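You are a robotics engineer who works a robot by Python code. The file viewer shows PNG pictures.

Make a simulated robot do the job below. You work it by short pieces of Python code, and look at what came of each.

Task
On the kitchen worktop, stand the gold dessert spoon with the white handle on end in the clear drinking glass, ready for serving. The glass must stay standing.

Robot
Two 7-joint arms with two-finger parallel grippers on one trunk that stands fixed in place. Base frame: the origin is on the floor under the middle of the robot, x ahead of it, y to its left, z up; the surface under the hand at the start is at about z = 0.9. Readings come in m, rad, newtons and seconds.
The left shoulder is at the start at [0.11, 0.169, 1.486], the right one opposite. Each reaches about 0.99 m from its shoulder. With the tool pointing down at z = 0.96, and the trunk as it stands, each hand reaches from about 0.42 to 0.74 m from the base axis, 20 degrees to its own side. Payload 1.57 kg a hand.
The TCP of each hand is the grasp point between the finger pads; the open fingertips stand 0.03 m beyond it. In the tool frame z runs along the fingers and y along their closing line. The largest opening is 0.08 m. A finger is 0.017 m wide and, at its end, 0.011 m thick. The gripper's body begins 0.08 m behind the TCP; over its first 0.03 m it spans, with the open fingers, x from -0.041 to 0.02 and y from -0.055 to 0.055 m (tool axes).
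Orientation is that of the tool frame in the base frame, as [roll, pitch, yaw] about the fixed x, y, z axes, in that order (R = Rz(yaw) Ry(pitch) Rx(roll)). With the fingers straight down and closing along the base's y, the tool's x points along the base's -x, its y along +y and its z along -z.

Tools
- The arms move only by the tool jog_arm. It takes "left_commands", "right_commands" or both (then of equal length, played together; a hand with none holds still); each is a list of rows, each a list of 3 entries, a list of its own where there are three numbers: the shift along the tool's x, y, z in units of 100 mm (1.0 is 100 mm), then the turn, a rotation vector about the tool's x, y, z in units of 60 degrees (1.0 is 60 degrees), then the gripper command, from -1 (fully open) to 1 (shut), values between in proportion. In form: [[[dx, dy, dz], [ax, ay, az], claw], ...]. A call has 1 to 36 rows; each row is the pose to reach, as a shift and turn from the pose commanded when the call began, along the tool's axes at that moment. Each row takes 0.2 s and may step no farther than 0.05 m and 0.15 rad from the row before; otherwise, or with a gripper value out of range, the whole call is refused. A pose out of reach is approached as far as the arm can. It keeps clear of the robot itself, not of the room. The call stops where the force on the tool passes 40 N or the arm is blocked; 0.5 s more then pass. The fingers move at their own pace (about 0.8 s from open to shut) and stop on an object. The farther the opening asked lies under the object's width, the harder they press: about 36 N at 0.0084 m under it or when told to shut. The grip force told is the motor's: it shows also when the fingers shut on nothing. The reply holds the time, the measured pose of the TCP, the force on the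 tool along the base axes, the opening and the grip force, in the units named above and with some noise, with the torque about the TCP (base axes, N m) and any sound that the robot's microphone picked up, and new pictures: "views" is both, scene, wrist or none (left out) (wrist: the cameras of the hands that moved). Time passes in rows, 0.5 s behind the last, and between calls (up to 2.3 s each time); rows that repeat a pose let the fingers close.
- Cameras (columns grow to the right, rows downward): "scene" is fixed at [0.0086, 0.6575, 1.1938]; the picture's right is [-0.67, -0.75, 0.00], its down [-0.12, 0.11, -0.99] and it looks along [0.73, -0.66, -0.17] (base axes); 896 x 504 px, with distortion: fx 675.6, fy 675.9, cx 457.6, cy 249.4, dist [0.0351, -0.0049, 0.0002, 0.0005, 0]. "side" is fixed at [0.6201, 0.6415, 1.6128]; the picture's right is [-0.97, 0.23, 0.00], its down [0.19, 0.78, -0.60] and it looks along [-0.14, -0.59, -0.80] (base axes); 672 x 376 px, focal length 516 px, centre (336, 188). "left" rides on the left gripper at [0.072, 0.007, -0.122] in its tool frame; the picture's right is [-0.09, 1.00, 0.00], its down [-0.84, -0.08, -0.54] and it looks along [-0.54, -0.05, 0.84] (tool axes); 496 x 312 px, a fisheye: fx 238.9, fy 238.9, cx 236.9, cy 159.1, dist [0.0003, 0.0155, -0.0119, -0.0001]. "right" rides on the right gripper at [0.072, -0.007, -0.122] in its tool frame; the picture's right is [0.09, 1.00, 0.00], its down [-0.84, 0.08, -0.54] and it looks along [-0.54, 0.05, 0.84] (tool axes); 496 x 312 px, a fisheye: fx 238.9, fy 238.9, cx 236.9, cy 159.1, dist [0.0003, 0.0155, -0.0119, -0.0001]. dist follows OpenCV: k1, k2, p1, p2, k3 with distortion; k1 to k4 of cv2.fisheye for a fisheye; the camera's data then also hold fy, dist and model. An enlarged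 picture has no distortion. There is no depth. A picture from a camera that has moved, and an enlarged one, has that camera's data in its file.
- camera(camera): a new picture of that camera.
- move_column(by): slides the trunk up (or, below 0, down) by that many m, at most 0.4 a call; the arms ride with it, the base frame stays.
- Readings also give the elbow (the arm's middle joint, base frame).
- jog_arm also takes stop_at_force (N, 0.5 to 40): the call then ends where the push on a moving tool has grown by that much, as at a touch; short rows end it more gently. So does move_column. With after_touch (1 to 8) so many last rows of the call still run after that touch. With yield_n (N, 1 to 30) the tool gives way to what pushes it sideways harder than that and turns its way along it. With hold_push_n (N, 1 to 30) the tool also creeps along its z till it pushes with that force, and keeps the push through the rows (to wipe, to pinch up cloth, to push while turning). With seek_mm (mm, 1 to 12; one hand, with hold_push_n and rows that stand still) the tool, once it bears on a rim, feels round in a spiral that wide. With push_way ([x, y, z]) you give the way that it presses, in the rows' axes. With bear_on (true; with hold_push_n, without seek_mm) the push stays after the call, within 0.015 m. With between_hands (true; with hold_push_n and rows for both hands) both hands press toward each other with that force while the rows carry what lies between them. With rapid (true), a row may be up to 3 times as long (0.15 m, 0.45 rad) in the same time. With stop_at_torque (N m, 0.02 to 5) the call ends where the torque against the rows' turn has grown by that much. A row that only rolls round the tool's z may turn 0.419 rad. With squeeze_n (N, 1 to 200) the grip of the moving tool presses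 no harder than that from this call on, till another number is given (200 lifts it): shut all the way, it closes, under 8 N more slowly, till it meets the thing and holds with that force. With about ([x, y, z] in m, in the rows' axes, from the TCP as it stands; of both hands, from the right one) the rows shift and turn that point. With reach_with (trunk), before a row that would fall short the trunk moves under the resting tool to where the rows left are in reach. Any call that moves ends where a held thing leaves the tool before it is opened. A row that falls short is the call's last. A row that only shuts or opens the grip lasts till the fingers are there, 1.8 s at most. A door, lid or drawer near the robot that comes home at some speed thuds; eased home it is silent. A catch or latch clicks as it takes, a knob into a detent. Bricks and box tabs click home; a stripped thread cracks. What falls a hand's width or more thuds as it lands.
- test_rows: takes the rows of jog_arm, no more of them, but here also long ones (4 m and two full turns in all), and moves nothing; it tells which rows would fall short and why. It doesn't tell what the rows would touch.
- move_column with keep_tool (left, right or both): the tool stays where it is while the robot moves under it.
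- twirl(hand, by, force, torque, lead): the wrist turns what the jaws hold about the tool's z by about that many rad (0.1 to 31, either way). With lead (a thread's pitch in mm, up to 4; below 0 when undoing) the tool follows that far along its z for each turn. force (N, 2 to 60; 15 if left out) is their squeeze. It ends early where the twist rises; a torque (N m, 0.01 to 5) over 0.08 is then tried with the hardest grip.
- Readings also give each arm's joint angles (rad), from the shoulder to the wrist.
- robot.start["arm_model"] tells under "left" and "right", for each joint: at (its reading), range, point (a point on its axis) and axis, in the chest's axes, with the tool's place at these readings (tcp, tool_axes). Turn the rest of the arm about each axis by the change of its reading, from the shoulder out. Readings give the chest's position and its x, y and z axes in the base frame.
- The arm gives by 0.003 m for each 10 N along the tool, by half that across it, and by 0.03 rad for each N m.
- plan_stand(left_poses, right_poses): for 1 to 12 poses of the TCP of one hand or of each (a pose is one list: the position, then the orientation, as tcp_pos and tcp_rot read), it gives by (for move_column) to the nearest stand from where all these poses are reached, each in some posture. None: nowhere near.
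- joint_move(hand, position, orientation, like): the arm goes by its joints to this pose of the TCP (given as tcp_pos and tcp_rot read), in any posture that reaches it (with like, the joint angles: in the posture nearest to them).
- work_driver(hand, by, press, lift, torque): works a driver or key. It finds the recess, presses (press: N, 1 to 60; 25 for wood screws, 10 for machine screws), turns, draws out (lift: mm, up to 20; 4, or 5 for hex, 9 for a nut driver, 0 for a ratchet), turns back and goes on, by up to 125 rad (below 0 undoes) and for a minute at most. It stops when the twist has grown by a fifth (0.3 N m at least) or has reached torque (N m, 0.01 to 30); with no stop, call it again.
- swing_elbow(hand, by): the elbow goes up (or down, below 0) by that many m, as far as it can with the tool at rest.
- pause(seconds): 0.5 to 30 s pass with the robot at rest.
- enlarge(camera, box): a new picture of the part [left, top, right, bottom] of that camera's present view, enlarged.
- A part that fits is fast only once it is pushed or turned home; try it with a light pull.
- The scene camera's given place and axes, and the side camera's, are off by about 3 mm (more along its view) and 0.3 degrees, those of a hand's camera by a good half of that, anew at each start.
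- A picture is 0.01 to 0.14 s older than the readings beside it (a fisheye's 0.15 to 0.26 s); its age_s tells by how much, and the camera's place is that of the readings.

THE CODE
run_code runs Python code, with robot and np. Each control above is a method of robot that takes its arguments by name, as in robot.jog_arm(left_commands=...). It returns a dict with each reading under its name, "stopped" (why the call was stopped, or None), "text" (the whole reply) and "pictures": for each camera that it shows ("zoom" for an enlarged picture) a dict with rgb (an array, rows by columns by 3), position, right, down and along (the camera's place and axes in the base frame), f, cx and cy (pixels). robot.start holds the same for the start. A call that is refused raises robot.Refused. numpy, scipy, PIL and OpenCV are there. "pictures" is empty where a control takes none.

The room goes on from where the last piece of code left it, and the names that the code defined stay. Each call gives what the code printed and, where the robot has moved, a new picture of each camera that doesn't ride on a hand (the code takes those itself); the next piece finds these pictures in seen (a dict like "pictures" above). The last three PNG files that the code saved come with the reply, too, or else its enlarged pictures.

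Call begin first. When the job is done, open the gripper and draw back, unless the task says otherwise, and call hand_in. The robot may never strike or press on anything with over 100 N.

Request:
begin()

```text
The code runs in /workdir/runs/start0.
time_s: 0.0
left_tcp_pos: [0.6549, 0.1685, 1.0959]
left_tcp_rot: [3.141, -0.001, -3.141]
left_ft_force: [-0.3, -0.4, 0.7]
left_moment: [0.0, -0.02, -0.02]
left_gripper_width: 0.0799
left_grip_force: 0.1
left_joint angles: [0.941, 0.586, -0.621, 0.019, 0.182, -0.569, 0.321]
left_elbow: [0.4612, 0.2289, 1.3724]
right_tcp_pos: [0.7161, -0.0855, 1.0976]
right_tcp_rot: [-3.139, -0.001, 3.14]
right_ft_force: [0.1, -0.1, 0.1]
right_moment: [-0.03, 0.01, 0.02]
right_gripper_width: 0.0799
right_grip_force: 0.1
right_joint angles: [0.223, 0.565, -0.246, 0.01, 0.058, -0.574, 0.272]
right_elbow: [0.5238, -0.1368, 1.3712]
trunk travel left (down, up): [-0.8, 0.09]
chest position: [0.0044, 0.0007, 1.4012]
chest axes: [[1.0, -0.0004, -0.0036], [0.0004, 1.0, -0.0004], [0.0036, 0.0004, 1.0]]
at 0 s; pictures: scene, side
```

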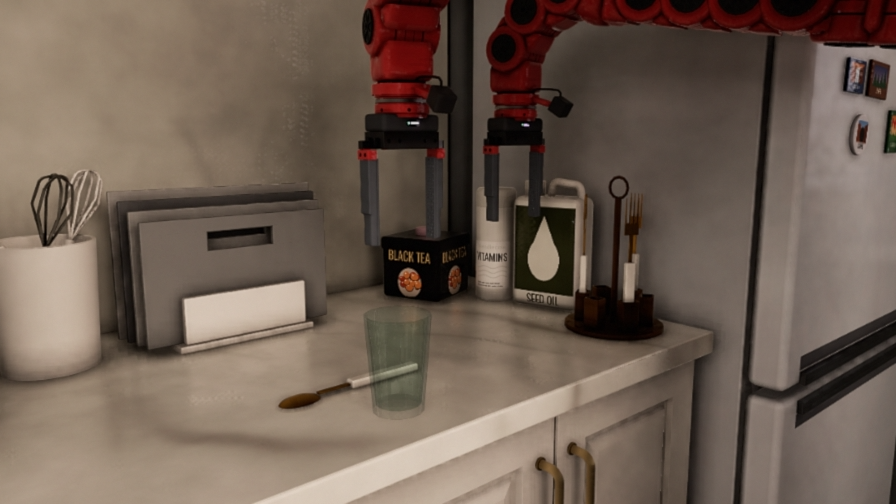

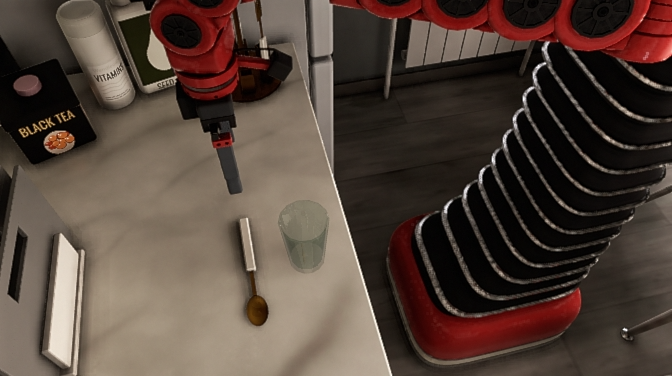

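```python
import pickle, cv2
from PIL import Image
print(robot.start.keys())
print(robot.start['arm_model'])
print(robot.start['text'])
for k,v in robot.start['pictures'].items():
    print(k,{a:(b if a!='rgb' else b.shape) for a,b in v.items()})
L=robot.camera(camera='left'); R=robot.camera(camera='right')
print(L['text'])
for k,v in L['pictures'].items():
    print(k,{a:(b if a!='rgb' else b.shape) for a,b in v.items()})
Image.fromarray(L['pictures']['left']['rgb']).resize((992,624),Image.LANCZOS).save('l.png')
z1=robot.enlarge(camera='scene',box=[260,280,460,440])
Image.fromarray(z1['pictures']['zoom']['rgb']).save('z1.png')
z2=robot.enlarge(camera='side',box=[200,180,360,340])
Image.fromarray(z2['pictures']['zoom']['rgb']).save('z2.png')
for z in (z1,z2):
    print({a:(b if a!='rgb' else b.shape) for a,b in z['pictures']['zoom'].items()})
```

```text
dict_keys(['stopped', 'text', 'time_s', 'left_tcp_pos', 'left_tcp_rot', 'left_ft_force', 'left_moment', 'left_gripper_width', 'left_grip_force', 'left_joint angles', 'left_elbow', 'right_tcp_pos', 'right_tcp_rot', 'right_ft_force', 'right_moment', 'right_gripper_width', 'right_grip_force', 'right_joint angles', 'right_elbow', 'trunk travel left (down, up)', 'chest position', 'chest axes', 'pictures', 'arm_model'])
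{'left': {'at': [0.94056, 0.58713, -0.62116, 0.01902, 0.18151, -0.56845, 0.32114], 'range': [[-2.46091, 2.46091], [-0.41888, 0.64577], [-0.62832, 0.62832], [-0.29671, 0.64577], [-2.86234, 2.86234], [-0.68068, 0.68068], [-3.00197, 3.00197]], 'point': [[0.1047, 0.1688, 0.086], [0.1553, 0.2375, -0.069], [0.2428, 0.3006, -0.0488], [0.4609, 0.23, -0.0275], [0.515, 0.212, -0.0195], [0.6457, 0.1687, -0.0842], [0.646, 0.1687, -0.1442]], 'axis': [[-0.0036, -0.0004, 1.0], [2.4235, -1.7682, 0.008], [-0.2304, -0.3069, 1.9628], [-1.1463, -3.7634, -0.7231], [-0.9395, 0.3129, -0.1391], [-0.9471, -2.8466, -0.0062], [-0.0056, -0.0003, 1.0]], 'slides': [False, False, False, False, False, False, False], 'tcp': [0.6469, 0.1688, -0.2992], 'tool_axes': [[-1.0, 0.0001, -0.0056], [0.0001, 1.0, 0.0003], [0.0056, 0.0003, -1.0]]}, 'right': {'at': [0.22393, 0.56479, -0.24557, 0.01065, 0.05777, -0.57352, 0.27279], 'range': [[-2.46091, 2.46091], [-0.41888, 0.64577], [-0.62832, 0.62832], [-0.29671, 0.64577], [-2.86234, 2.86234], [-0.68068, 0.68068], [-3.00197, 3.00197]], 'point': [[0.1047, -0.1699, 0.0859], [0.1861, -0.1883, -0.0721], [0.2989, -0.1997, -0.0577], [0.5189, -0.1385, -0.0283], [0.5737, -0.1231, -0.0194], [0.7067, -0.0861, -0.0826], [0.707, -0.0861, -0.1426]], 'axis': [[0.0036, 0.0004, -1.0], [-0.6664, -2.9251, -0.0035], [0.2472, -0.0539, -1.9839], [1.0405, -3.8552, 0.2345], [0.9515, 0.2662, 0.1541], [0.8075, -2.8893, 0.0046], [0.0052, -0.0001, -1.0]], 'slides': [False, False, False, False, False, False, False], 'tcp': [0.7078, -0.0861, -0.2976], 'tool_axes': [[-1.0, 0.0002, -0.0052], [0.0002, 1.0, -0.0001], [0.0052, -0.0001, -1.0]]}}
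time_s: 0.0
left_tcp_pos: [0.6549, 0.1685, 1.0959]
left_tcp_rot: [3.141, -0.001, -3.141]
left_ft_force: [-0.3, -0.4, 0.7]
left_moment: [0.0, -0.02, -0.02]
left_gripper_width: 0.0799
left_grip_force: 0.1
left_joint angles: [0.941, 0.586, -0.621, 0.019, 0.182, -0.569, 0.321]
left_elbow: [0.4612, 0.2289, 1.3724]
right_tcp_pos: [0.7161, -0.0855, 1.0976]
right_tcp_rot: [-3.139, -0.001, 3.14]
right_ft_force: [0.1, -0.1, 0.1]
right_moment: [-0.03, 0.01, 0.02]
right_gripper_width: 0.0799
right_grip_force: 0.1
right_joint angles: [0.223, 0.565, -0.246, 0.01, 0.058, -0.574, 0.272]
right_elbow: [0.5238, -0.1368, 1.3712]
trunk travel left (down, up): [-0.8, 0.09]
chest position: [0.0044, 0.0007, 1.4012]
chest axes: [[1.0, -0.0004, -0.0036], [0.0004, 1.0, -0.0004], [0.0036, 0.0004, 1.0]]
scene {'position': array([0.0086, 0.6575, 1.1938]), 'right': array([-0.6667, -0.7453,  0.    ]), 'down': array([-0.1237,  0.1106, -0.9861]), 'along': array([ 0.735 , -0.6575, -0.1659]), 'f': 675.6, 'cx': 457.6, 'cy': 249.4, 'fy': 675.9, 'dist': array([ 0.0351, -0.0049,  0.0002,  0.0005,  0.    ]), 'model': 'radial', 'age_s': 0.083, 'rgb': (504, 896, 3)}
right {'position': array([ 0.6438, -0.0912,  1.2195]), 'right': array([-0.091 ,  0.9958, -0.0012]), 'down': array([0.8373, 0.0772, 0.5413]), 'along': array([ 0.5392,  0.0482, -0.8408]), 'f': 238.9, 'cx': 236.9, 'cy': 159.1, 'fy': 238.9, 'dist': array([ 0.0003,  0.0155, -0.0119, -0.0001]), 'model': 'fisheye', 'age_s': 0.237, 'rgb': (312, 496, 3)}
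left {'position': array([0.582 , 0.1769, 1.2194]), 'right': array([9.270e-02, 9.957e-01, 2.000e-04]), 'down': array([ 0.8377, -0.078 ,  0.5406]), 'along': array([ 0.5382, -0.0499, -0.8413]), 'f': 238.9, 'cx': 236.9, 'cy': 159.1, 'fy': 238.9, 'dist': array([ 0.0003,  0.0155, -0.0119, -0.0001]), 'model': 'fisheye', 'age_s': 0.171, 'rgb': (312, 496, 3)}
side {'position': array([0.6201, 0.6415, 1.6128]), 'right': array([-0.9723,  0.2339,  0.    ]), 'down': array([ 0.1867,  0.776 , -0.6025]), 'along': array([-0.1409, -0.5858, -0.7981]), 'f': 516.5, 'cx': 336.0, 'cy': 188.0, 'age_s': 0.061, 'rgb': (376, 672, 3)}
taken
left {'position': array([0.582 , 0.1769, 1.2194]), 'right': array([9.270e-02, 9.957e-01, 2.000e-04]), 'down': array([ 0.8377, -0.078 ,  0.5406]), 'along': array([ 0.5382, -0.0499, -0.8413]), 'f': 238.9, 'cx': 236.9, 'cy': 159.1, 'fy': 238.9, 'dist': array([ 0.0003,  0.0155, -0.0119, -0.0001]), 'model': 'fisheye', 'age_s': 0.171, 'rgb': (312, 496, 3)}
{'position': array([0.0086, 0.6575, 1.1938]), 'right': array([-0.6667, -0.7453,  0.    ]), 'down': array([-0.1237,  0.1106, -0.9861]), 'along': array([ 0.735 , -0.6575, -0.1659]), 'f': 2142.6, 'cx': 756.5, 'cy': -96.8, 'age_s': 0.083, 'rgb': (506, 896, 3)}
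{'position': array([0.6201, 0.6415, 1.6128]), 'right': array([-0.9723,  0.2339,  0.    ]), 'down': array([ 0.1867,  0.776 , -0.6025]), 'along': array([-0.1409, -0.5858, -0.7981]), 'f': 1213.8, 'cx': 467.6, 'cy': 18.8, 'age_s': 0.061, 'rgb': (376, 672, 3)}
at 0 s; pictures: l.png, z1.png, z2.png
```

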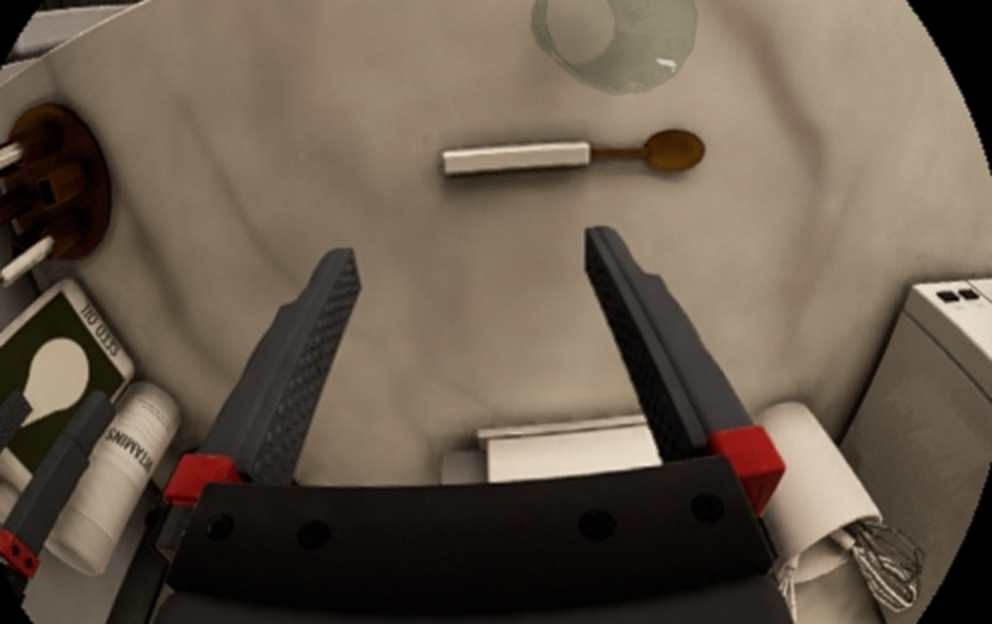

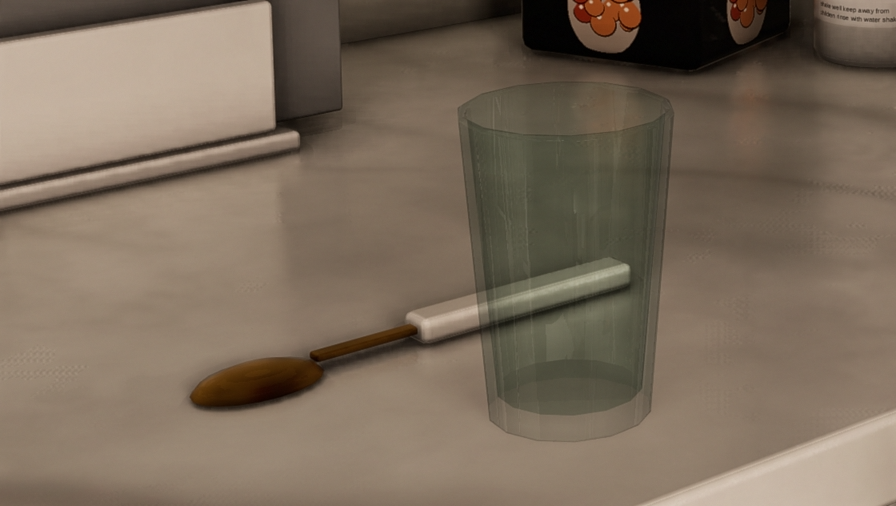

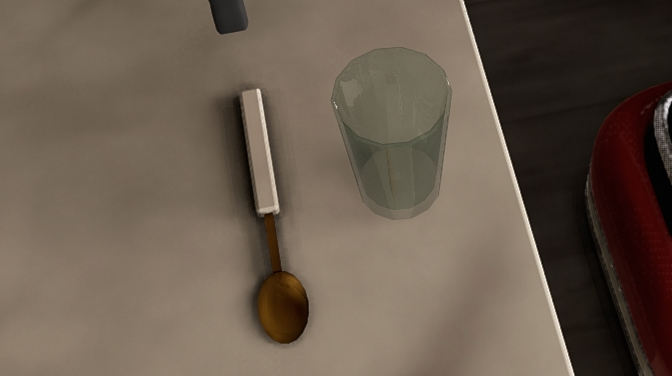

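```python
from scipy.spatial.transform import Rotation as Rot
def ray(p,u,v):
    f=p['f'];fy=p.get('fy',f)
    K=np.array([[f,0,p['cx']],[0,fy,p['cy']],[0,0,1.]])
    pt=np.array([[[u,v]]],float)
    if p.get('model')=='fisheye':
        x,y=cv2.fisheye.undistortPoints(pt,K,np.array(p['dist']))[0,0]
    elif p.get('model')=='radial':
        x,y=cv2.undistortPoints(pt,K,np.array(p['dist']))[0,0]
    else:
        x,y=(u-p['cx'])/f,(v-p['cy'])/fy
    d=x*np.array(p['right'])+y*np.array(p['down'])+np.array(p['along'])
    return np.array(p['position']),d/np.linalg.norm(d)
def onz(p,u,v,z):
    o,d=ray(p,u,v);return o+d*(z-o[2])/d[2]
def tri(*obs):
    A=np.zeros((3,3));b=np.zeros(3);rs=[ray(*o) for o in obs]
    for o,d in rs:
        M=np.eye(3)-np.outer(d,d);A+=M;b+=M@o
    x=np.linalg.solve(A,b)
    return x.round(4),[round(float(np.linalg.norm(np.cross(x-o,d))),4) for o,d in rs]
def proj(p,X):
    X=np.atleast_2d(X)-p['position']
    c=np.stack([X@p['right'],X@p['down'],X@p['along']],1)
    f=p['f'];fy=p.get('fy',f)
    K=np.array([[f,0,p['cx']],[0,fy,p['cy']],[0,0,1.]])
    if p.get('model')=='fisheye':
        return cv2.fisheye.projectPoints(c[None],np.zeros(3),np.zeros(3),K,np.array(p['dist']))[0].reshape(-1,2)
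    return cv2.projectPoints(c,np.zeros(3),np.zeros(3),K,np.array(p.get('dist',np.zeros(5))))[0].reshape(-1,2)
A=z1['pictures']['zoom'];B=z2['pictures']['zoom'];C=L['pictures']['left']
print('bowl tip',tri((A,191,398),(B,287,343),(C,352,75)))
print('handle end',tri((A,620,263),(B,251,90),(C,221.5,80.5)))
print('handle neck',tri((A,416,317),(B,268,209),(C,294.5,76)))
print('bowl start',tri((A,313,355),(B,276,270),(C,322,76.5)))
print('glass top',tri((A,566,108),(B,392,95)))
print('glass bot',tri((A,570,415),(B,398,185)))
for z in (0.9,):
    print([onz(A,*q,z).round(4) for q in [(488,418),(652,410),(572,441)]])
print([onz(A,*q,1.015).round(4) for q in [(458,108),(674,110),(566,81),(566,136)]])
print([onz(B,*q,1.015).round(4) for q in [(332,97),(452,90),(392,47),(392,144)]])
z3=robot.enlarge(camera='scene',box=[540,160,700,350])
Image.fromarray(z3['pictures']['zoom']['rgb']).save('z3.png')
Image.fromarray(R['pictures']['right']['rgb']).resize((992,624),Image.LANCZOS).save('r.png')
```

```text
bowl tip (array([0.6593, 0.3355, 0.9027]), [0.0011, 0.0005, 0.0014])
handle end (array([0.6567, 0.1502, 0.9096]), [0.0006, 0.0002, 0.0007])
handle neck (array([0.6574, 0.2463, 0.9108]), [0.0001, 0.0007, 0.0007])
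bowl start (array([0.6597, 0.2875, 0.9059]), [0.0009, 0.0004, 0.0007])
glass top (array([0.5702, 0.2412, 1.0069]), [0.0004, 0.0004])
glass bot (array([0.5715, 0.2406, 0.8977]), [0.0005, 0.0005])
[array([0.5839, 0.2655, 0.9   ]), array([0.552 , 0.2195, 0.9   ]), array([0.5497, 0.2556, 0.9   ])]
[array([0.5695, 0.2842, 1.015 ]), array([0.5214, 0.2342, 1.015 ]), array([0.5745, 0.2374, 1.015 ]), array([0.5199, 0.2782, 1.015 ])]
[array([0.6056, 0.2401, 1.015 ]), array([0.5359, 0.2518, 1.015 ]), array([0.5642, 0.2128, 1.015 ]), array([0.5777, 0.2799, 1.015 ])]
at 0 s; pictures: z3.png, r.png
```

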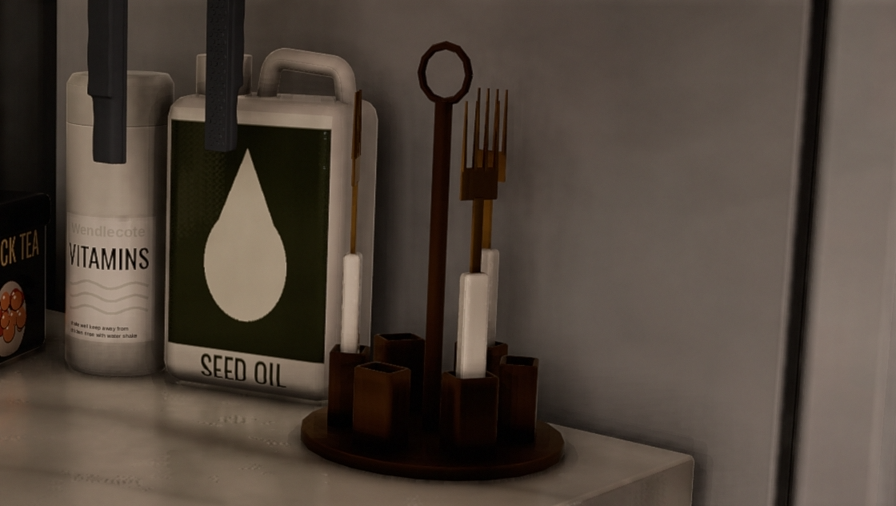

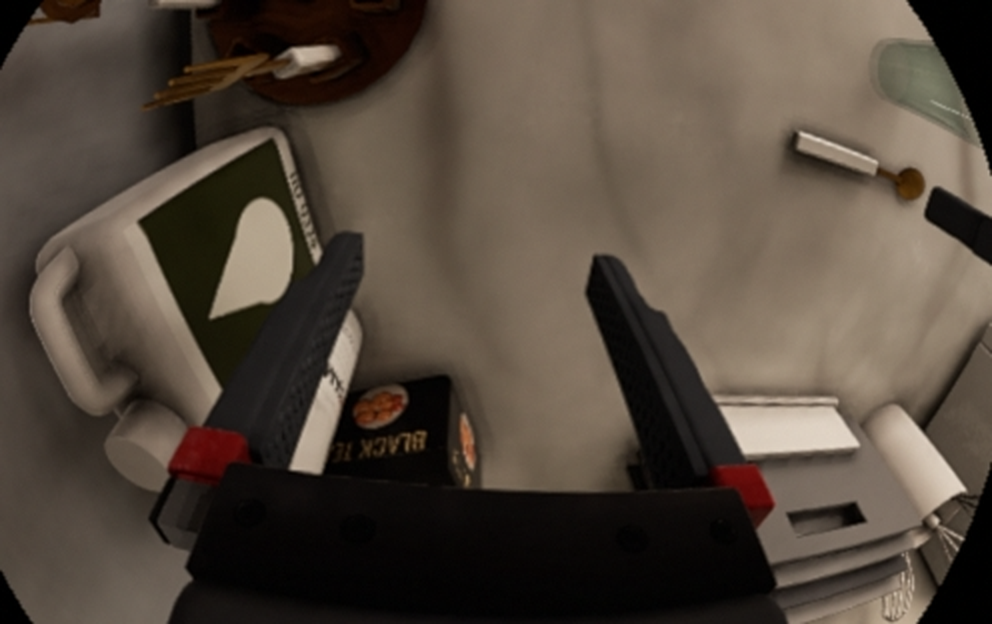

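```python
state=dict(robot.start)
def pose(h='left',s=None):
    s=s or state
    return np.array(s[h+'_tcp_pos'],float),Rot.from_euler('xyz',s[h+'_tcp_rot'])
def rows_to(wps,claw,h='left',dp=0.02,da=0.08,start=None):
    p0,R0=start or pose(h)
    rows=[];pa,Ra=p0,R0
    for pb,Rb in wps:
        pb=np.array(pb,float)
        rv=(Ra.inv()*Rb).as_rotvec()
        n=max(1,int(np.ceil(max(np.linalg.norm(pb-pa)/dp,np.linalg.norm(rv)/da))))
        for i in range(1,n+1):
            t=i/n
            p=pa+(pb-pa)*t;Rr=Ra*Rot.from_rotvec(rv*t)
            rows.append([(R0.inv().apply(p-p0)/0.1).tolist(),((R0.inv()*Rr).as_rotvec()/(np.pi/3)).tolist(),float(claw)])
        pa,Ra=pb,Rb
    return rows
def show(r,h='left'):
    print(r['stopped'],{k:r[k] for k in r if k.startswith(h) or k in('time_s','chest position')})
def go(wps,claw,h='left',dp=0.02,da=0.08,hold=1,**kw):
    global state
    rows=rows_to(wps,claw,h,dp,da);rows+= [rows[-1]]*hold
    r=robot.jog_arm(**{h+'_commands':rows},**kw);state=r;show(r,h);return r
Rv=Rot.from_matrix(np.array([[0,-1,0],[-1,0,0],[0,0,-1.]]).T)  # tool x=-y, y=-x, z=down
print(np.linalg.det(Rv.as_matrix()))
def Rx(d):return Rot.from_euler('x',d,degrees=True)
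def Rz(d):return Rot.from_euler('z',d,degrees=True)
for al in (0,20,30):
    Rg=Rx(al)*Rv
    pg=np.array([0.657,0.19,0.906])-Rg.apply([0,0,0.026])
    for yaw in (0,30,60,90):
        Rf=Rz(yaw)*Rx(-90)*Rg
        pf=np.array([0.571,0.241,1.055])-Rf.apply([0,0,0.026])
        wps=[(pg+[0,0,0.15],Rg),(pg,Rg),(pg+[0,0,0.22],Rg),(pf+[0,0,0.14],Rf),(pf,Rf)]
        rows=rows_to(wps,0,dp=0.1,da=0.3)
        t=robot.test_rows(left_commands=rows)
        print(al,yaw,len(rows),t['text'][:400])
```

```text
0.9999999999999993
0 0 19 left hand would fall short: row 17, 18, 19 (row 17: joint 6 at its end (1 is at the shoulder); short by 0.01 m and 0.14 rad; no clear posture reaches the last pose from here; it does with the tool turned by [0.0, 0.0, 0.262] rad about the base axes; with reach_with the robot looks for a place from which the rows are in reach)
0 30 19 left hand would fall short: row 13, 14, 15, 16, 17, 18, 19 (row 13: joint 3, 6 at its end (1 is at the shoulder); short by 0.023 m and 0.314 rad; another posture of the arm reaches the last pose; with reach_with the robot looks for a place from which the rows are in reach)
0 60 20 left hand would fall short: row 12, 13, 14, 15, 16, 17, 18, 19, 20 (row 12: joint 3, 6 at its end (1 is at the shoulder); short by 0.009 m and 0.122 rad; another posture of the arm reaches the last pose; with reach_with the robot looks for a place from which the rows are in reach)
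0 90 20 left hand would fall short: row 12, 13, 14, 15, 16, 17, 18, 19, 20 (row 12: joint 3, 6 at its end (1 is at the shoulder); short by 0.011 m and 0.192 rad; another posture of the arm reaches the last pose; with reach_with the robot looks for a place from which the rows are in reach)
20 0 19 left hand would fall short: row 2, 3 (row 2: joint 3, 6 at its end (1 is at the shoulder); short by 0.002 m and 0.192 rad; another posture of the arm reaches the last pose; with reach_with the robot looks for a place from which the rows are in reach)
20 30 19 left hand would fall short: row 2, 3, 12, 13, 14, 15, 16, 17, 18, 19 (row 2: joint 3, 6 at its end (1 is at the shoulder); short by 0.002 m and 0.192 rad; another posture of the arm reaches the last pose; with reach_with the robot looks for a place from which the rows are in reach)
20 60 20 left hand would fall short: row 2, 3, 12, 13, 14, 15, 16, 17, 18, 19, 20 (row 2: joint 3, 6 at its end (1 is at the shoulder); short by 0.002 m and 0.192 rad; another posture of the arm reaches the last pose; with reach_with the robot looks for a place from which the rows are in reach)
20 90 20 left hand would fall short: row 2, 3, 12, 13, 14, 15, 16, 17, 18, 19, 20 (row 2: joint 3, 6 at its end (1 is at the shoulder); short by 0.002 m and 0.192 rad; the last pose is in reach with the trunk moved by 0.05 m; with reach_with the robot looks for a place from which the rows are in reach)
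30 0 19 left hand would fall short: row 1, 2, 3, 4, 5, 6, 12, 13, 14, 15, 16, 17, 18, 19 (row 1: joint 3, 6 at its end (1 is at the shoulder); short by 0.001 m and 0.052 rad; another posture of the arm reaches the last pose; with reach_with the robot looks for a place from which the rows are in reach)
30 30 19 left hand would fall short: row 1, 2, 3, 4, 5, 6, 12, 13, 14, 15, 16, 17, 18, 19 (row 1: joint 3, 6 at its end (1 is at the shoulder); short by 0.001 m and 0.052 rad; another posture of the arm reaches the last pose; with reach_with the robot looks for a place from which the rows are in reach)
30 60 20 left hand would fall short: row 1, 2, 3, 4, 5, 6, 12, 13, 14, 15, 16, 17, 18, 19, 20 (row 1: joint 3, 6 at its end (1 is at the shoulder); short by 0.001 m and 0.052 rad; another posture of the arm reaches the last pose; with reach_with the robot looks for a place from which the rows are in reach)
30 90 20 left hand would fall short: row 1, 2, 3, 4, 5, 6, 12, 13, 14, 15, 16, 17, 18, 19, 20 (row 1: joint 3, 6 at its end (1 is at the shoulder); short by 0.001 m and 0.052 rad; the last pose is in reach with the trunk moved by 0.05 m; with reach_with the robot looks for a place from which the rows are in reach)
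at 0 s; pictures: scene, side
```

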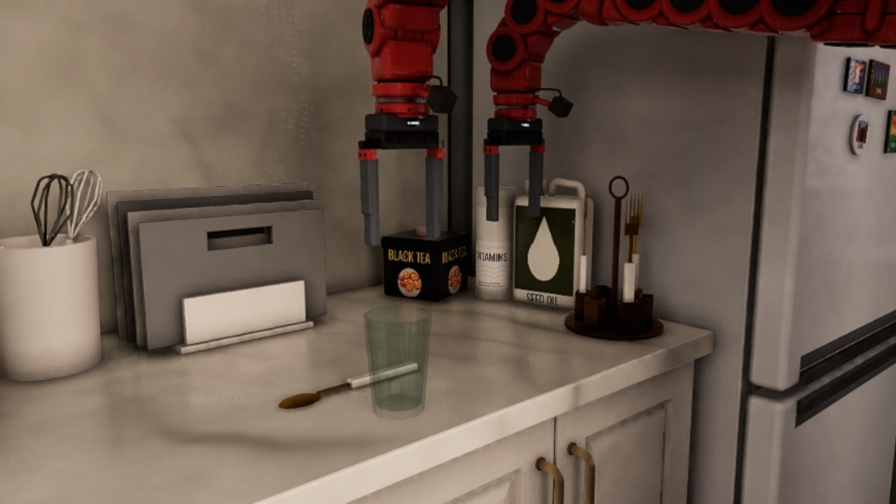

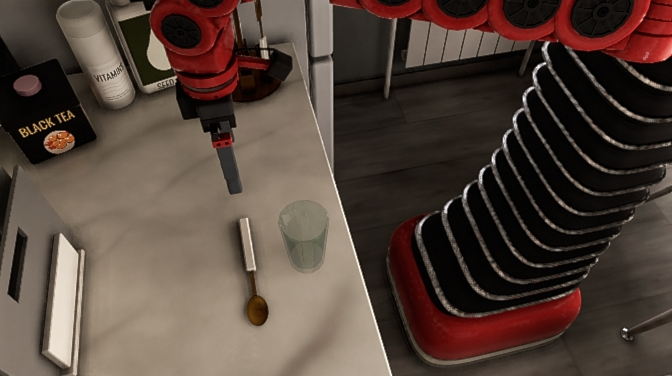

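```python
G=np.array([0.571,0.241,0.9])
def spoonpose(tip,lean,yaw,Rg,Lg=0.146):
    Q=Rz(yaw)*Rx(-90+lean)
    Rf=Q*Rg
    grip=np.array(tip)+Q.apply([0,-Lg,0])
    return grip-Rf.apply([0,0,0.026]),Rf
for al in (0,10,15):
    Rg=Rx(al)*Rv
    pg=np.array([0.657,0.19,0.906])-Rg.apply([0,0,0.026])
    for yaw in (-20,0,15):
      for lean in (0,10):
        wps=[(pg+[0,0,0.12],Rg),(pg,Rg),(pg+[0,0,0.18],Rg),spoonpose(G+[0,0,0.135],lean,yaw,Rg),spoonpose(G+[0,0,0.02],lean,yaw,Rg),spoonpose(G+Rz(yaw).apply([0,0.018,0.01]),24,yaw,Rg)]
        rows=rows_to(wps,0,dp=0.1,da=0.3)
        t=robot.test_rows(left_commands=rows)
        print(al,yaw,lean,len(rows),t['text'][:170])
```

```text
0 -20 0 20 left hand would fall short: row 14, 15, 16, 17, 18, 19, 20 (row 14: joint 6 at its end (1 is at the shoulder); short by 0.012 m and 0.157 rad; no clear posture reaches th
0 -20 10 18 left hand would fall short: row 14, 15, 16, 17, 18 (row 14: joint 6 at its end (1 is at the shoulder); short by 0.012 m and 0.157 rad; no clear posture reaches the last p
0 0 0 20 left hand would fall short: row 16, 17, 18, 19 (row 16: joint 6 at its end (1 is at the shoulder); short by 0.015 m and 0.209 rad; another posture of the arm reaches the 
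0 0 10 18 left hand would fall short: row 17 (row 17: joint 6 at its end (1 is at the shoulder); short by 0.017 m and 0.0 rad; another posture of the arm reaches the last pose; wit
0 15 0 20 every row is in reach
0 15 10 18 left hand would fall short: row 12, 13 (row 12: joint 3, 6 at its end (1 is at the shoulder); short by 0.012 m and 0.14 rad; another posture of the arm reaches the last p
10 -20 0 20 left hand would fall short: row 15, 16, 17, 18, 19, 20 (row 15: joint 6 at its end (1 is at the shoulder); short by 0.022 m and 0.279 rad; another posture of the arm reac
10 -20 10 18 left hand would fall short: row 15, 16, 17, 18 (row 15: joint 2, 6 at its end (1 is at the shoulder); short by 0.024 m and 0.279 rad; another posture of the arm reaches t
10 0 0 20 left hand would fall short: row 17, 18 (row 17: joint 6 at its end (1 is at the shoulder); short by 0.051 m and 0.0 rad; another posture of the arm reaches the last pose;
10 0 10 18 every row is in reach
10 15 0 20 left hand would fall short: row 11, 12, 13, 14, 15, 16, 17, 18, 19, 20 (row 11: joint 3, 6 at its end (1 is at the shoulder); short by 0.009 m and 0.105 rad; another post
10 15 10 18 left hand would fall short: row 11, 12, 13, 14, 15, 16, 17, 18 (row 11: joint 3, 6 at its end (1 is at the shoulder); short by 0.012 m and 0.14 rad; another posture of th
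15 -20 0 20 left hand would fall short: row 15, 16, 17, 18, 19, 20 (row 15: joint 6 at its end (1 is at the shoulder); short by 0.016 m and 0.192 rad; another posture of the arm reac
15 -20 10 18 left hand would fall short: row 15, 16, 17 (row 15: joint 2, 6 at its end (1 is at the shoulder); short by 0.017 m and 0.192 rad; another posture of the arm reaches the l
15 0 0 20 left hand would fall short: row 12, 18 (row 12: joint 3, 6 at its end (1 is at the shoulder); short by 0.022 m and 0.244 rad; another posture of the arm reaches the last 
15 0 10 18 left hand would fall short: row 11, 12, 13 (row 11: joint 3, 6 at its end (1 is at the shoulder); short by 0.009 m and 0.087 rad; another posture of the arm reaches the l
15 15 0 20 left hand would fall short: row 11, 12, 13, 14, 15, 16, 17, 18, 19, 20 (row 11: joint 3, 6 at its end (1 is at the shoulder); short by 0.012 m and 0.14 rad; another postu
15 15 10 18 left hand would fall short: row 11, 12, 13, 14, 15, 16, 17, 18 (row 11: joint 3, 6 at its end (1 is at the shoulder); short by 0.015 m and 0.175 rad; another posture of t
at 0 s; pictures: scene, side
```

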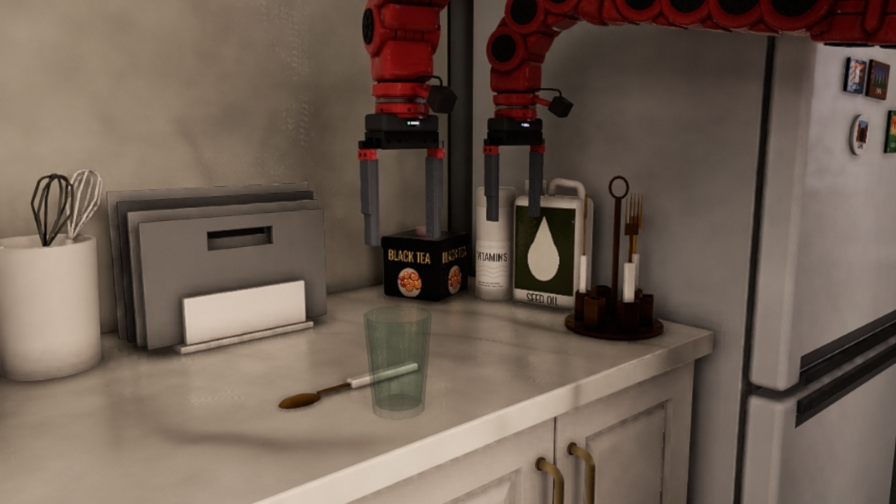

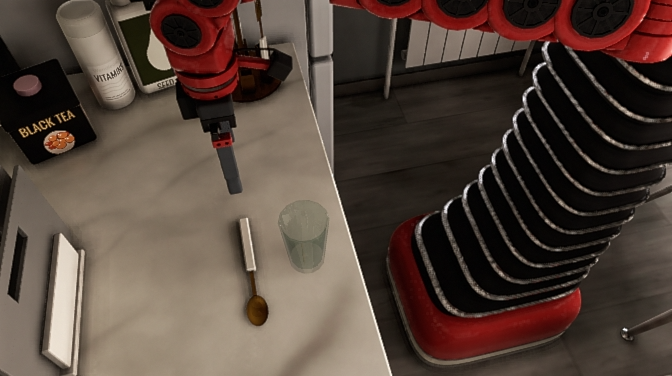

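```python
from scipy.optimize import least_squares
M=robot.start['arm_model']['left']
q0=np.array(M['at']);rng=np.array(M['range']);PT=np.array(M['point']);AX=np.array(M['axis'])
cp0=np.array(robot.start['chest position']);cR=np.array(robot.start['chest axes']).T
def rod(v):
    return cv2.Rodrigues(np.asarray(v,float))[0]
def fk(q,dz=0,full=False):
    Rm=np.eye(3);t=np.zeros(3);pts=[]
    for i in range(7):
        pts.append(Rm@PT[i]+t)
        Ri=rod(AX[i]*(q[i]-q0[i]));ti=PT[i]-Ri@PT[i]
        t=Rm@ti+t;Rm=Rm@Ri
    p=cR@(Rm@np.array(M['tcp'])+t)+cp0+[0,0,dz]
    Rt=cR@Rm@np.array(M['tool_axes']).T
    if full:return p,Rt,np.array([cR@x+cp0+[0,0,dz] for x in pts])
    return p,Rt
print(fk(q0))
mid=rng.mean(1);half=(rng[:,1]-rng[:,0])/2
def ik(p,Rr,dz,qs):
    Rm=Rr.as_matrix()
    def f(q):
        pp,Rt=fk(q,dz)
        return np.r_[(pp-p)*100,cv2.Rodrigues(Rt@Rm.T)[0].ravel()*30,0.3*((q-mid)/half)**4]
    s=least_squares(f,np.clip(qs,rng[:,0]+1e-4,rng[:,1]-1e-4),bounds=(rng[:,0],rng[:,1]),max_nfev=60)
    return s.x,np.linalg.norm(s.fun[:6]),np.max(np.abs((s.x-mid)/half))
import time;t0=time.time()
for dz in (0.08,0,-0.1,-0.2):
  for al in (0,15):
    Rg=Rx(al)*Rv
    pg=np.array([0.657,0.19,0.906])-Rg.apply([0,0,0.026])
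    qa,e,m=ik(pg+[0,0,0.1],Rg,dz,q0+[0,0,0,0,0,0,1.57]);qb,e2,m2=ik(pg,Rg,dz,qa)
    print('dz',dz,'al',al,'grasp',round(e,2),round(m,2),round(e2,2),round(m2,2),qb.round(2))
    for yaw in (0,20,45):
        q=qa;out=[]
        for w in [spoonpose(G+[0,0,0.135],10,yaw,Rg),spoonpose(G+[0,0,0.02],10,yaw,Rg),spoonpose(G+Rz(yaw).apply([0,0.018,0.01]),24,yaw,Rg)]:
            q,e,m=ik(*w,dz,q);out.append((round(e,2),round(m,2)))
        print('    yaw',yaw,[tuple(map(float,o)) for o in out],q.round(2))
print(time.time()-t0)
```

```text
(array([0.6502904 , 0.16912156, 1.09960364]), array([[-1.00002012e+00,  5.01080000e-04,  2.00012000e-03],
       [ 4.97760000e-04,  1.00000008e+00, -1.02240000e-04],
       [-2.00004000e-03, -1.00360000e-04, -1.00002028e+00]]))
dz 0.08 al 0 grasp 0.0 0.71 0.0 0.62 [ 0.2   0.38 -0.07  0.03 -0.06 -0.42  1.52]
    yaw 0 [(0.01, 0.94), (1.63, 1.0), (0.01, 0.86)] [ 0.89  0.38 -0.14 -0.04  0.77 -0.59  0.81]
    yaw 20 [(0.0, 0.73), (0.0, 0.77), (0.0, 0.63)] [ 1.29  0.37 -0.35 -0.11  0.84 -0.43  0.83]
    yaw 45 [(0.08, 1.0), (0.0, 0.71), (0.0, 0.77)] [ 1.66  0.28 -0.48 -0.18  1.   -0.24  0.65]
dz 0.08 al 15 grasp 0.0 0.7 0.01 0.69 [ 0.08  0.35 -0.1   0.08 -0.36 -0.47  1.72]
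    yaw 0 [(0.0, 0.84), (0.01, 0.86), (0.0, 0.7)] [ 1.07  0.44 -0.33 -0.1   0.65 -0.47  0.91]
    yaw 20 [(0.01, 0.84), (0.0, 0.64), (0.0, 0.71)] [ 1.29  0.44 -0.43 -0.16  0.83 -0.34  0.95]
    yaw 45 [(3.21, 1.0), (0.01, 0.84), (0.01, 0.89)] [ 1.56  0.38 -0.56 -0.22  1.15 -0.17  0.8 ]
dz 0 al 0 grasp 0.0 0.86 0.0 0.67 [ 0.54  0.47 -0.33 -0.06 -0.11 -0.4   1.72]
    yaw 0 [(0.0, 0.94), (0.01, 0.96), (0.0, 0.82)] [ 1.12  0.46 -0.32 -0.1   0.85 -0.56  0.88]
    yaw 20 [(0.02, 0.89), (0.0, 0.72), (0.0, 0.74)] [ 1.4   0.46 -0.47 -0.18  1.07 -0.42  0.82]
    yaw 45 [(4.57, 1.0), (0.01, 0.91), (0.06, 1.0)] [ 1.73  0.39 -0.63 -0.26  1.51 -0.25  0.44]
dz 0 al 15 grasp 0.0 0.86 0.0 0.67 [ 0.31  0.47 -0.27 -0.07 -0.36 -0.41  1.94]
    yaw 0 [(0.01, 0.89), (0.0, 0.83), (0.0, 0.77)] [ 1.19  0.52 -0.44 -0.14  0.84 -0.48  0.96]
    yaw 20 [(1.28, 1.0), (0.01, 0.78), (0.01, 0.84)] [ 1.34  0.55 -0.53 -0.22  1.17 -0.37  0.86]
    yaw 45 [(6.5, 1.0), (1.36, 1.0), (2.03, 1.0)] [ 1.48  0.56 -0.63 -0.3   1.74 -0.28  0.59]
dz -0.1 al 0 grasp 0.02 0.97 0.0 0.86 [ 0.66  0.57 -0.43 -0.09  0.12 -0.43  1.72]
    yaw 0 [(0.01, 0.97), (0.01, 0.94), (0.0, 0.85)] [ 1.32  0.55 -0.47 -0.11  1.09 -0.58  1.03]
    yaw 20 [(3.12, 1.0), (0.01, 0.87), (0.03, 0.97)] [ 1.41  0.63 -0.55 -0.26  1.5  -0.49  0.71]
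    yaw 45 [(9.19, 1.0), (9.26, 1.0), (9.79, 1.0)] [ 1.42  0.14 -0.63  0.3   0.18 -0.68  1.77]
dz -0.1 al 15 grasp 0.03 1.0 0.0 0.86 [ 0.46  0.57 -0.39 -0.11 -0.15 -0.44  1.93]
    yaw 0 [(0.01, 0.98), (0.01, 0.88), (0.03, 0.96)] [ 1.41  0.62 -0.59 -0.09  1.12 -0.55  1.18]
    yaw 20 [(3.22, 1.0), (0.58, 1.0), (2.57, 1.0)] [ 1.49  0.65 -0.63 -0.14  1.31 -0.47  1.2 ]
    yaw 45 [(9.89, 1.0), (5.75, 1.0), (6.82, 1.0)] [ 1.46  0.65 -0.63 -0.25  1.67 -0.37  0.93]
dz -0.2 al 0 grasp 2.08 1.0 0.02 0.97 [ 0.92  0.63 -0.57  0.01  0.3  -0.57  1.82]
    yaw 0 [(0.02, 1.0), (0.01, 0.97), (0.01, 0.94)] [ 1.52  0.56 -0.59  0.02  1.25 -0.64  1.53]
    yaw 20 [(0.02, 0.95), (0.01, 0.96), (0.21, 1.0)] [ 0.42  0.35  0.35  0.35  2.05 -0.68  2.41]
    yaw 45 [(2.14, 1.0), (0.01, 0.89), (0.01, 0.94)] [ 0.41  0.33  0.49  0.46  2.05 -0.54  2.83]
dz -0.2 al 15 grasp 3.12 1.0 0.03 1.0 [ 0.74  0.65 -0.56 -0.03  0.08 -0.57  1.91]
    yaw 0 [(0.81, 1.0), (0.01, 0.97), (0.04, 1.0)] [ 1.53  0.58 -0.63  0.08  1.15 -0.66  1.76]
    yaw 20 [(0.01, 0.96), (3.4, 1.0), (3.87, 1.0)] [ 1.49  0.49 -0.63  0.19  0.91 -0.68  2.19]
    yaw 45 [(2.6, 1.0), (9.35, 1.0), (8.53, 1.0)] [ 1.45  0.48 -0.63  0.25  0.74 -0.68  2.58]
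4.594526052474976
at 0 s; pictures: none, as the robot has not moved
```

```python
r=robot.move_column(by=0.07,keep_tool='both');state=r;print(r['text'])
al=10
Rg=Rx(al)*Rv
pg=np.array([0.657,0.19,0.906])-Rg.apply([0,0,0.026])
wps=[(pg+[0,0,0.14],Rg),(pg,Rg),(pg+[0,0,0.18],Rg),spoonpose(G+[0,0,0.135],8,15,Rg),spoonpose(G+[0,0,0.02],8,15,Rg),spoonpose(G+Rz(15).apply([0,0.018,0.01]),24,15,Rg)]
t=robot.test_rows(left_commands=rows_to(wps,0,dp=0.06,da=0.2));print(t['text'])
```

```text
time_s: 1.7
left_tcp_pos: [0.6556, 0.1682, 1.0957]
left_tcp_rot: [-3.14, -0.003, -3.141]
left_ft_force: [0.4, 0.4, 0.2]
left_moment: [-0.01, 0.0, -0.01]
left_gripper_width: 0.0799
left_grip_force: 0.0
left_joint angles: [0.883, 0.565, -0.599, -0.04, 0.119, -0.485, 0.297]
left_elbow: [0.4706, 0.2229, 1.4088]
right_tcp_pos: [0.7152, -0.0855, 1.0962]
right_tcp_rot: [-3.139, -0.003, 3.14]
right_ft_force: [-0.1, -0.2, -0.4]
right_moment: [-0.01, -0.08, 0.03]
right_gripper_width: 0.0799
right_grip_force: 0.0
right_joint angles: [0.131, 0.522, -0.183, 0.002, -0.003, -0.525, 0.237]
right_elbow: [0.5246, -0.1308, 1.3914]
trunk travel left (down, up): [-0.87, 0.02]
chest position: [0.0059, 0.0018, 1.472]
chest axes: [[1.0, -0.0001, -0.0035], [0.0001, 1.0, -0.0004], [0.0035, 0.0004, 1.0]]
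left hand would fall short: row 16, 17, 18, 19, 20, 21 (row 16: joint 3, 6 at its end (1 is at the shoulder); short by 0.009 m and 0.087 rad; another posture of the arm reaches the last pose; with reach_with the robot looks for a place from which the rows are in reach)
at 2 s; pictures: scene, side
```

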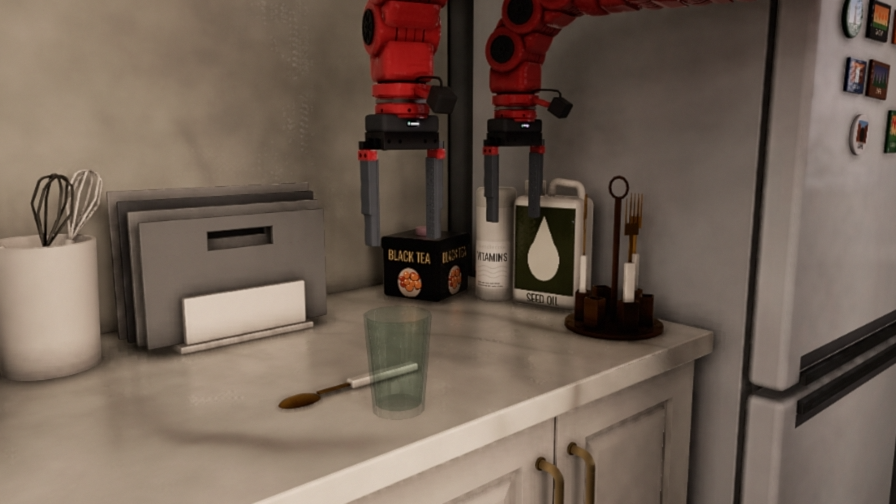

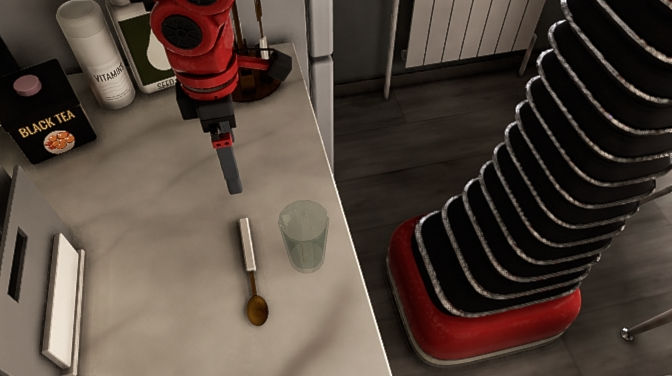

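```python
r=go([(pg+[0,0,0.14],Rg)],0.0,views='none')
r=robot.swing_elbow(hand='left',by=0.04);state=r;show(r)
wps=[(pg,Rg),(pg+[0,0,0.18],Rg),spoonpose(G+[0,0,0.135],8,15,Rg),spoonpose(G+[0,0,0.02],8,15,Rg),spoonpose(G+Rz(15).apply([0,0.018,0.01]),24,15,Rg)]
t=robot.test_rows(left_commands=rows_to(wps,0,dp=0.06,da=0.2));print(t['text'])
def wrist(name='l.png',s=2):
    p=robot.camera(camera='left')['pictures']['left']
    Image.fromarray(p['rgb']).resize((496*s,312*s),Image.LANCZOS).save(name);return p
def zoom(cam,box,name):
    p=robot.enlarge(camera=cam,box=box)['pictures']['zoom']
    Image.fromarray(p['rgb']).save(name);return p
W1=wrist()
```

```text
None {'time_s': 7.1, 'left_tcp_pos': [0.6541, 0.1875, 1.0739], 'left_tcp_rot': [3.141, 0.175, -1.573], 'left_ft_force': [0.1, 0.0, -0.3], 'left_moment': [0.01, -0.04, 0.0], 'left_gripper_width': 0.0399, 'left_grip_force': 0.1, 'left_joint angles': [0.752, 0.585, -0.569, -0.093, 0.002, -0.447, 1.943], 'left_elbow': [0.483, 0.1935, 1.4089], "left joints allow a turn about the tool's z of": [4.887, -1.047], 'chest position': [0.0054, 0.0006, 1.4746]}
None {'time_s': 8.1, 'left_tcp_pos': [0.6538, 0.1874, 1.0749], 'left_tcp_rot': [3.14, 0.173, -1.571], 'left_ft_force': [0.4, 0.6, 0.4], 'left_moment': [0.01, 0.01, -0.04], 'left_gripper_width': 0.0399, 'left_grip_force': 0.1, 'left_joint angles': [0.592, 0.651, -0.506, -0.18, 0.178, -0.377, 1.866], 'left_elbow': [0.4926, 0.1707, 1.4386], 'chest position': [0.0051, 0.0007, 1.4696]}
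left hand would fall short: row 8, 9, 10, 11, 12, 13 (row 8: joint 3, 6 at its end (1 is at the shoulder); short by 0.006 m and 0.052 rad; another posture of the arm reaches the last pose; with reach_with the robot looks for a place from which the rows are in reach)
at 8 s; pictures: scene, side, l.png
```

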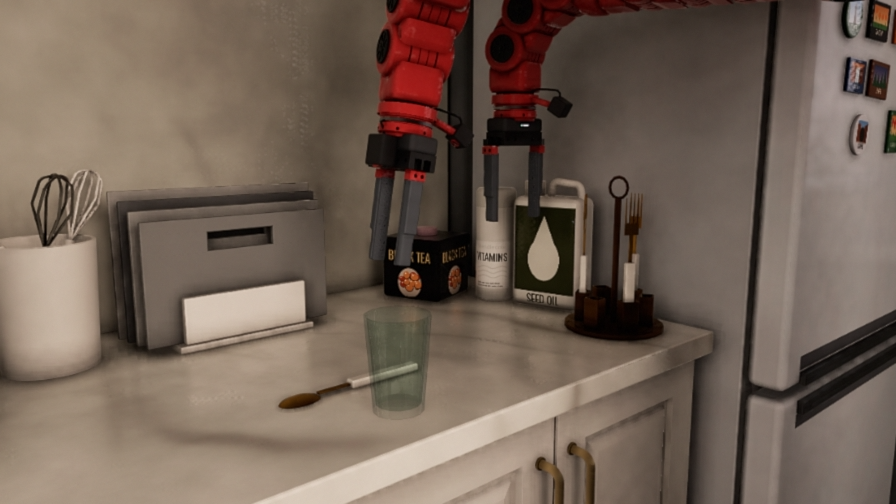

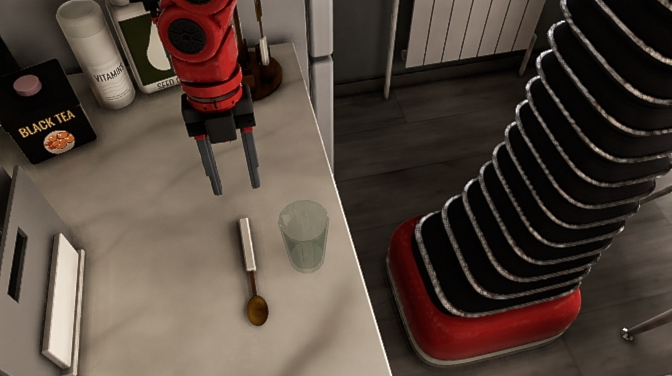

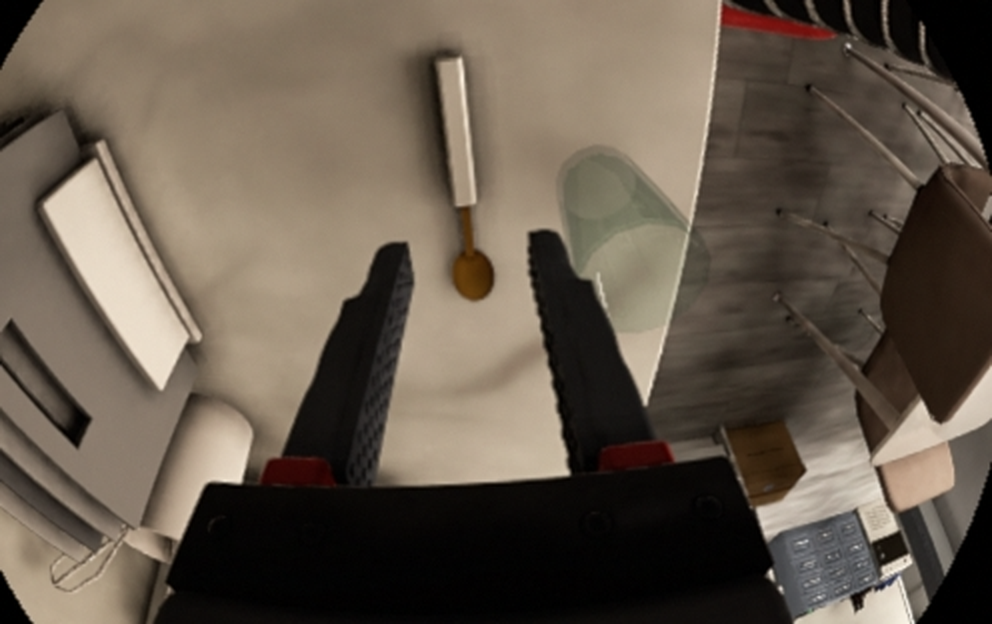

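```python
print('end',onz(W1,448.5/2-.25,56/2,0.910).round(4),'neck',onz(W1,465/2-.25,205/2,0.910).round(4),'tip',onz(W1,476/2-.25,300/2,0.904).round(4))
print(tri((A,620,263),(B,251,90),(C,221.5,80.5),(W1,224,28)))
print(tri((A,416,317),(B,268,209),(C,294.5,76),(W1,232.3,102.5)))
q=np.array(state['left_joint angles'])
for w in [(pg+[0,0,0.14],Rg),(pg,Rg),(pg+[0,0,0.14],Rg),spoonpose(G+[0.086,0.05,0.135],50,0,Rg),spoonpose(G+[0.086,0,0.135],8,0,Rg),spoonpose(G+[0,0,0.135],8,15,Rg),spoonpose(G+[0,0,0.02],8,15,Rg),spoonpose(G+Rz(15).apply([0,0.018,0.01]),24,15,Rg)]:
    q,e,m=ik(*w,0.07,q);print(w[0].round(3),q.round(2),round(e,2),round(m,2),fk(q,0.07,True)[2][3].round(3))
for yaw in (0,8,15):
  for lean in (0,8):
    for name,midw in (('direct',[]),('far',[spoonpose(G+[0.086,0.0,0.125],lean,0,Rg)])):
        wps=[(pg,Rg),(pg+[0,0,0.10],Rg)]+midw+[spoonpose(G+[0,0,0.128],lean,yaw,Rg),spoonpose(G+[0,0,0.02],lean,yaw,Rg),spoonpose(G+Rz(yaw).apply([0,0.018,0.01]),24,yaw,Rg)]
        rows=rows_to(wps,0,dp=0.06,da=0.2)
        t=robot.test_rows(left_commands=rows);print(yaw,lean,name,len(rows),t['text'][:150])
```

```text
end [0.6613 0.1488 0.91  ] neck [0.6621 0.2467 0.91  ] tip [0.6627 0.3334 0.904 ]
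(array([0.6584, 0.1494, 0.9085]), [0.0006, 0.0015, 0.0019, 0.0031])
(array([0.6589, 0.2461, 0.9103]), [0.0006, 0.0009, 0.0021, 0.0032])
[0.657 0.185 1.072] [ 0.51  0.54 -0.39 -0.1  -0.13 -0.42  1.88] 0.0 0.81 [0.513 0.17  1.424]
[0.657 0.185 0.932] [ 0.05  0.39 -0.04  0.02 -0.21 -0.42  1.66] 0.0 0.62 [0.508 0.138 1.28 ]
[0.657 0.185 1.072] [-0.46  0.5   0.33 -0.02 -0.13 -0.47  1.4 ] 0.0 0.72 [0.49  0.1   1.387]
[0.657 0.192 1.151] [ 0.03  0.57  0.25 -0.09  0.39 -0.54  1.03] 0.0 0.86 [0.496 0.254 1.452]
[0.657 0.245 1.188] [ 0.75  0.44 -0.07  0.02  1.06 -0.68  1.17] 1.69 1.0 [0.453 0.401 1.329]
[0.57  0.245 1.188] [ 1.44  0.5  -0.48 -0.17  1.15 -0.5   0.86] 0.0 0.76 [0.372 0.46  1.395]
[0.57  0.245 1.073] [ 1.25  0.38 -0.3  -0.1   0.87 -0.51  0.82] 0.0 0.75 [0.376 0.456 1.285]
[0.576 0.222 1.058] [ 1.26  0.42 -0.4  -0.14  0.81 -0.4   0.92] 0.0 0.66 [0.402 0.433 1.331]
0 0 direct 18 left hand would fall short: row 13, 14, 15, 16 (row 13: joint 6 at its end (1 is at the shoulder); short by 0.006 m and 0.052 rad; another posture of 
0 0 far 20 left hand would fall short: row 11, 12, 13, 14, 15, 16, 17, 18 (row 11: the arm can't take that pose from this posture; short by 0.016 m and 0.157 rad
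0 8 direct 17 left hand would fall short: row 15 (row 15: joint 6 at its end (1 is at the shoulder); short by 0.017 m and 0.0 rad; another posture of the arm reache
0 8 far 19 left hand would fall short: row 12, 13, 14, 17 (row 12: the arm can't take that pose from this posture; short by 0.017 m and 0.157 rad; another postur
8 0 direct 18 left hand would fall short: row 15 (row 15: joint 6 at its end (1 is at the shoulder); short by 0.027 m and 0.0 rad; another posture of the arm reache
8 0 far 20 left hand would fall short: row 11, 12, 13, 14, 17 (row 11: the arm can't take that pose from this posture; short by 0.016 m and 0.157 rad; another po
8 8 direct 17 every row is in reach
8 8 far 19 left hand would fall short: row 12, 13 (row 12: the arm can't take that pose from this posture; short by 0.017 m and 0.157 rad; another posture of the
15 0 direct 18 every row is in reach
15 0 far 20 left hand would fall short: row 11, 12, 13, 14 (row 11: the arm can't take that pose from this posture; short by 0.016 m and 0.157 rad; another postur
15 8 direct 17 left hand would fall short: row 9, 10, 11 (row 9: joint 3, 6 at its end (1 is at the shoulder); short by 0.007 m and 0.052 rad; another posture of the
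15 8 far 19 left hand would fall short: row 12, 13 (row 12: the arm can't take that pose from this posture; short by 0.017 m and 0.157 rad; another posture of the
at 8 s; pictures: scene, side
```

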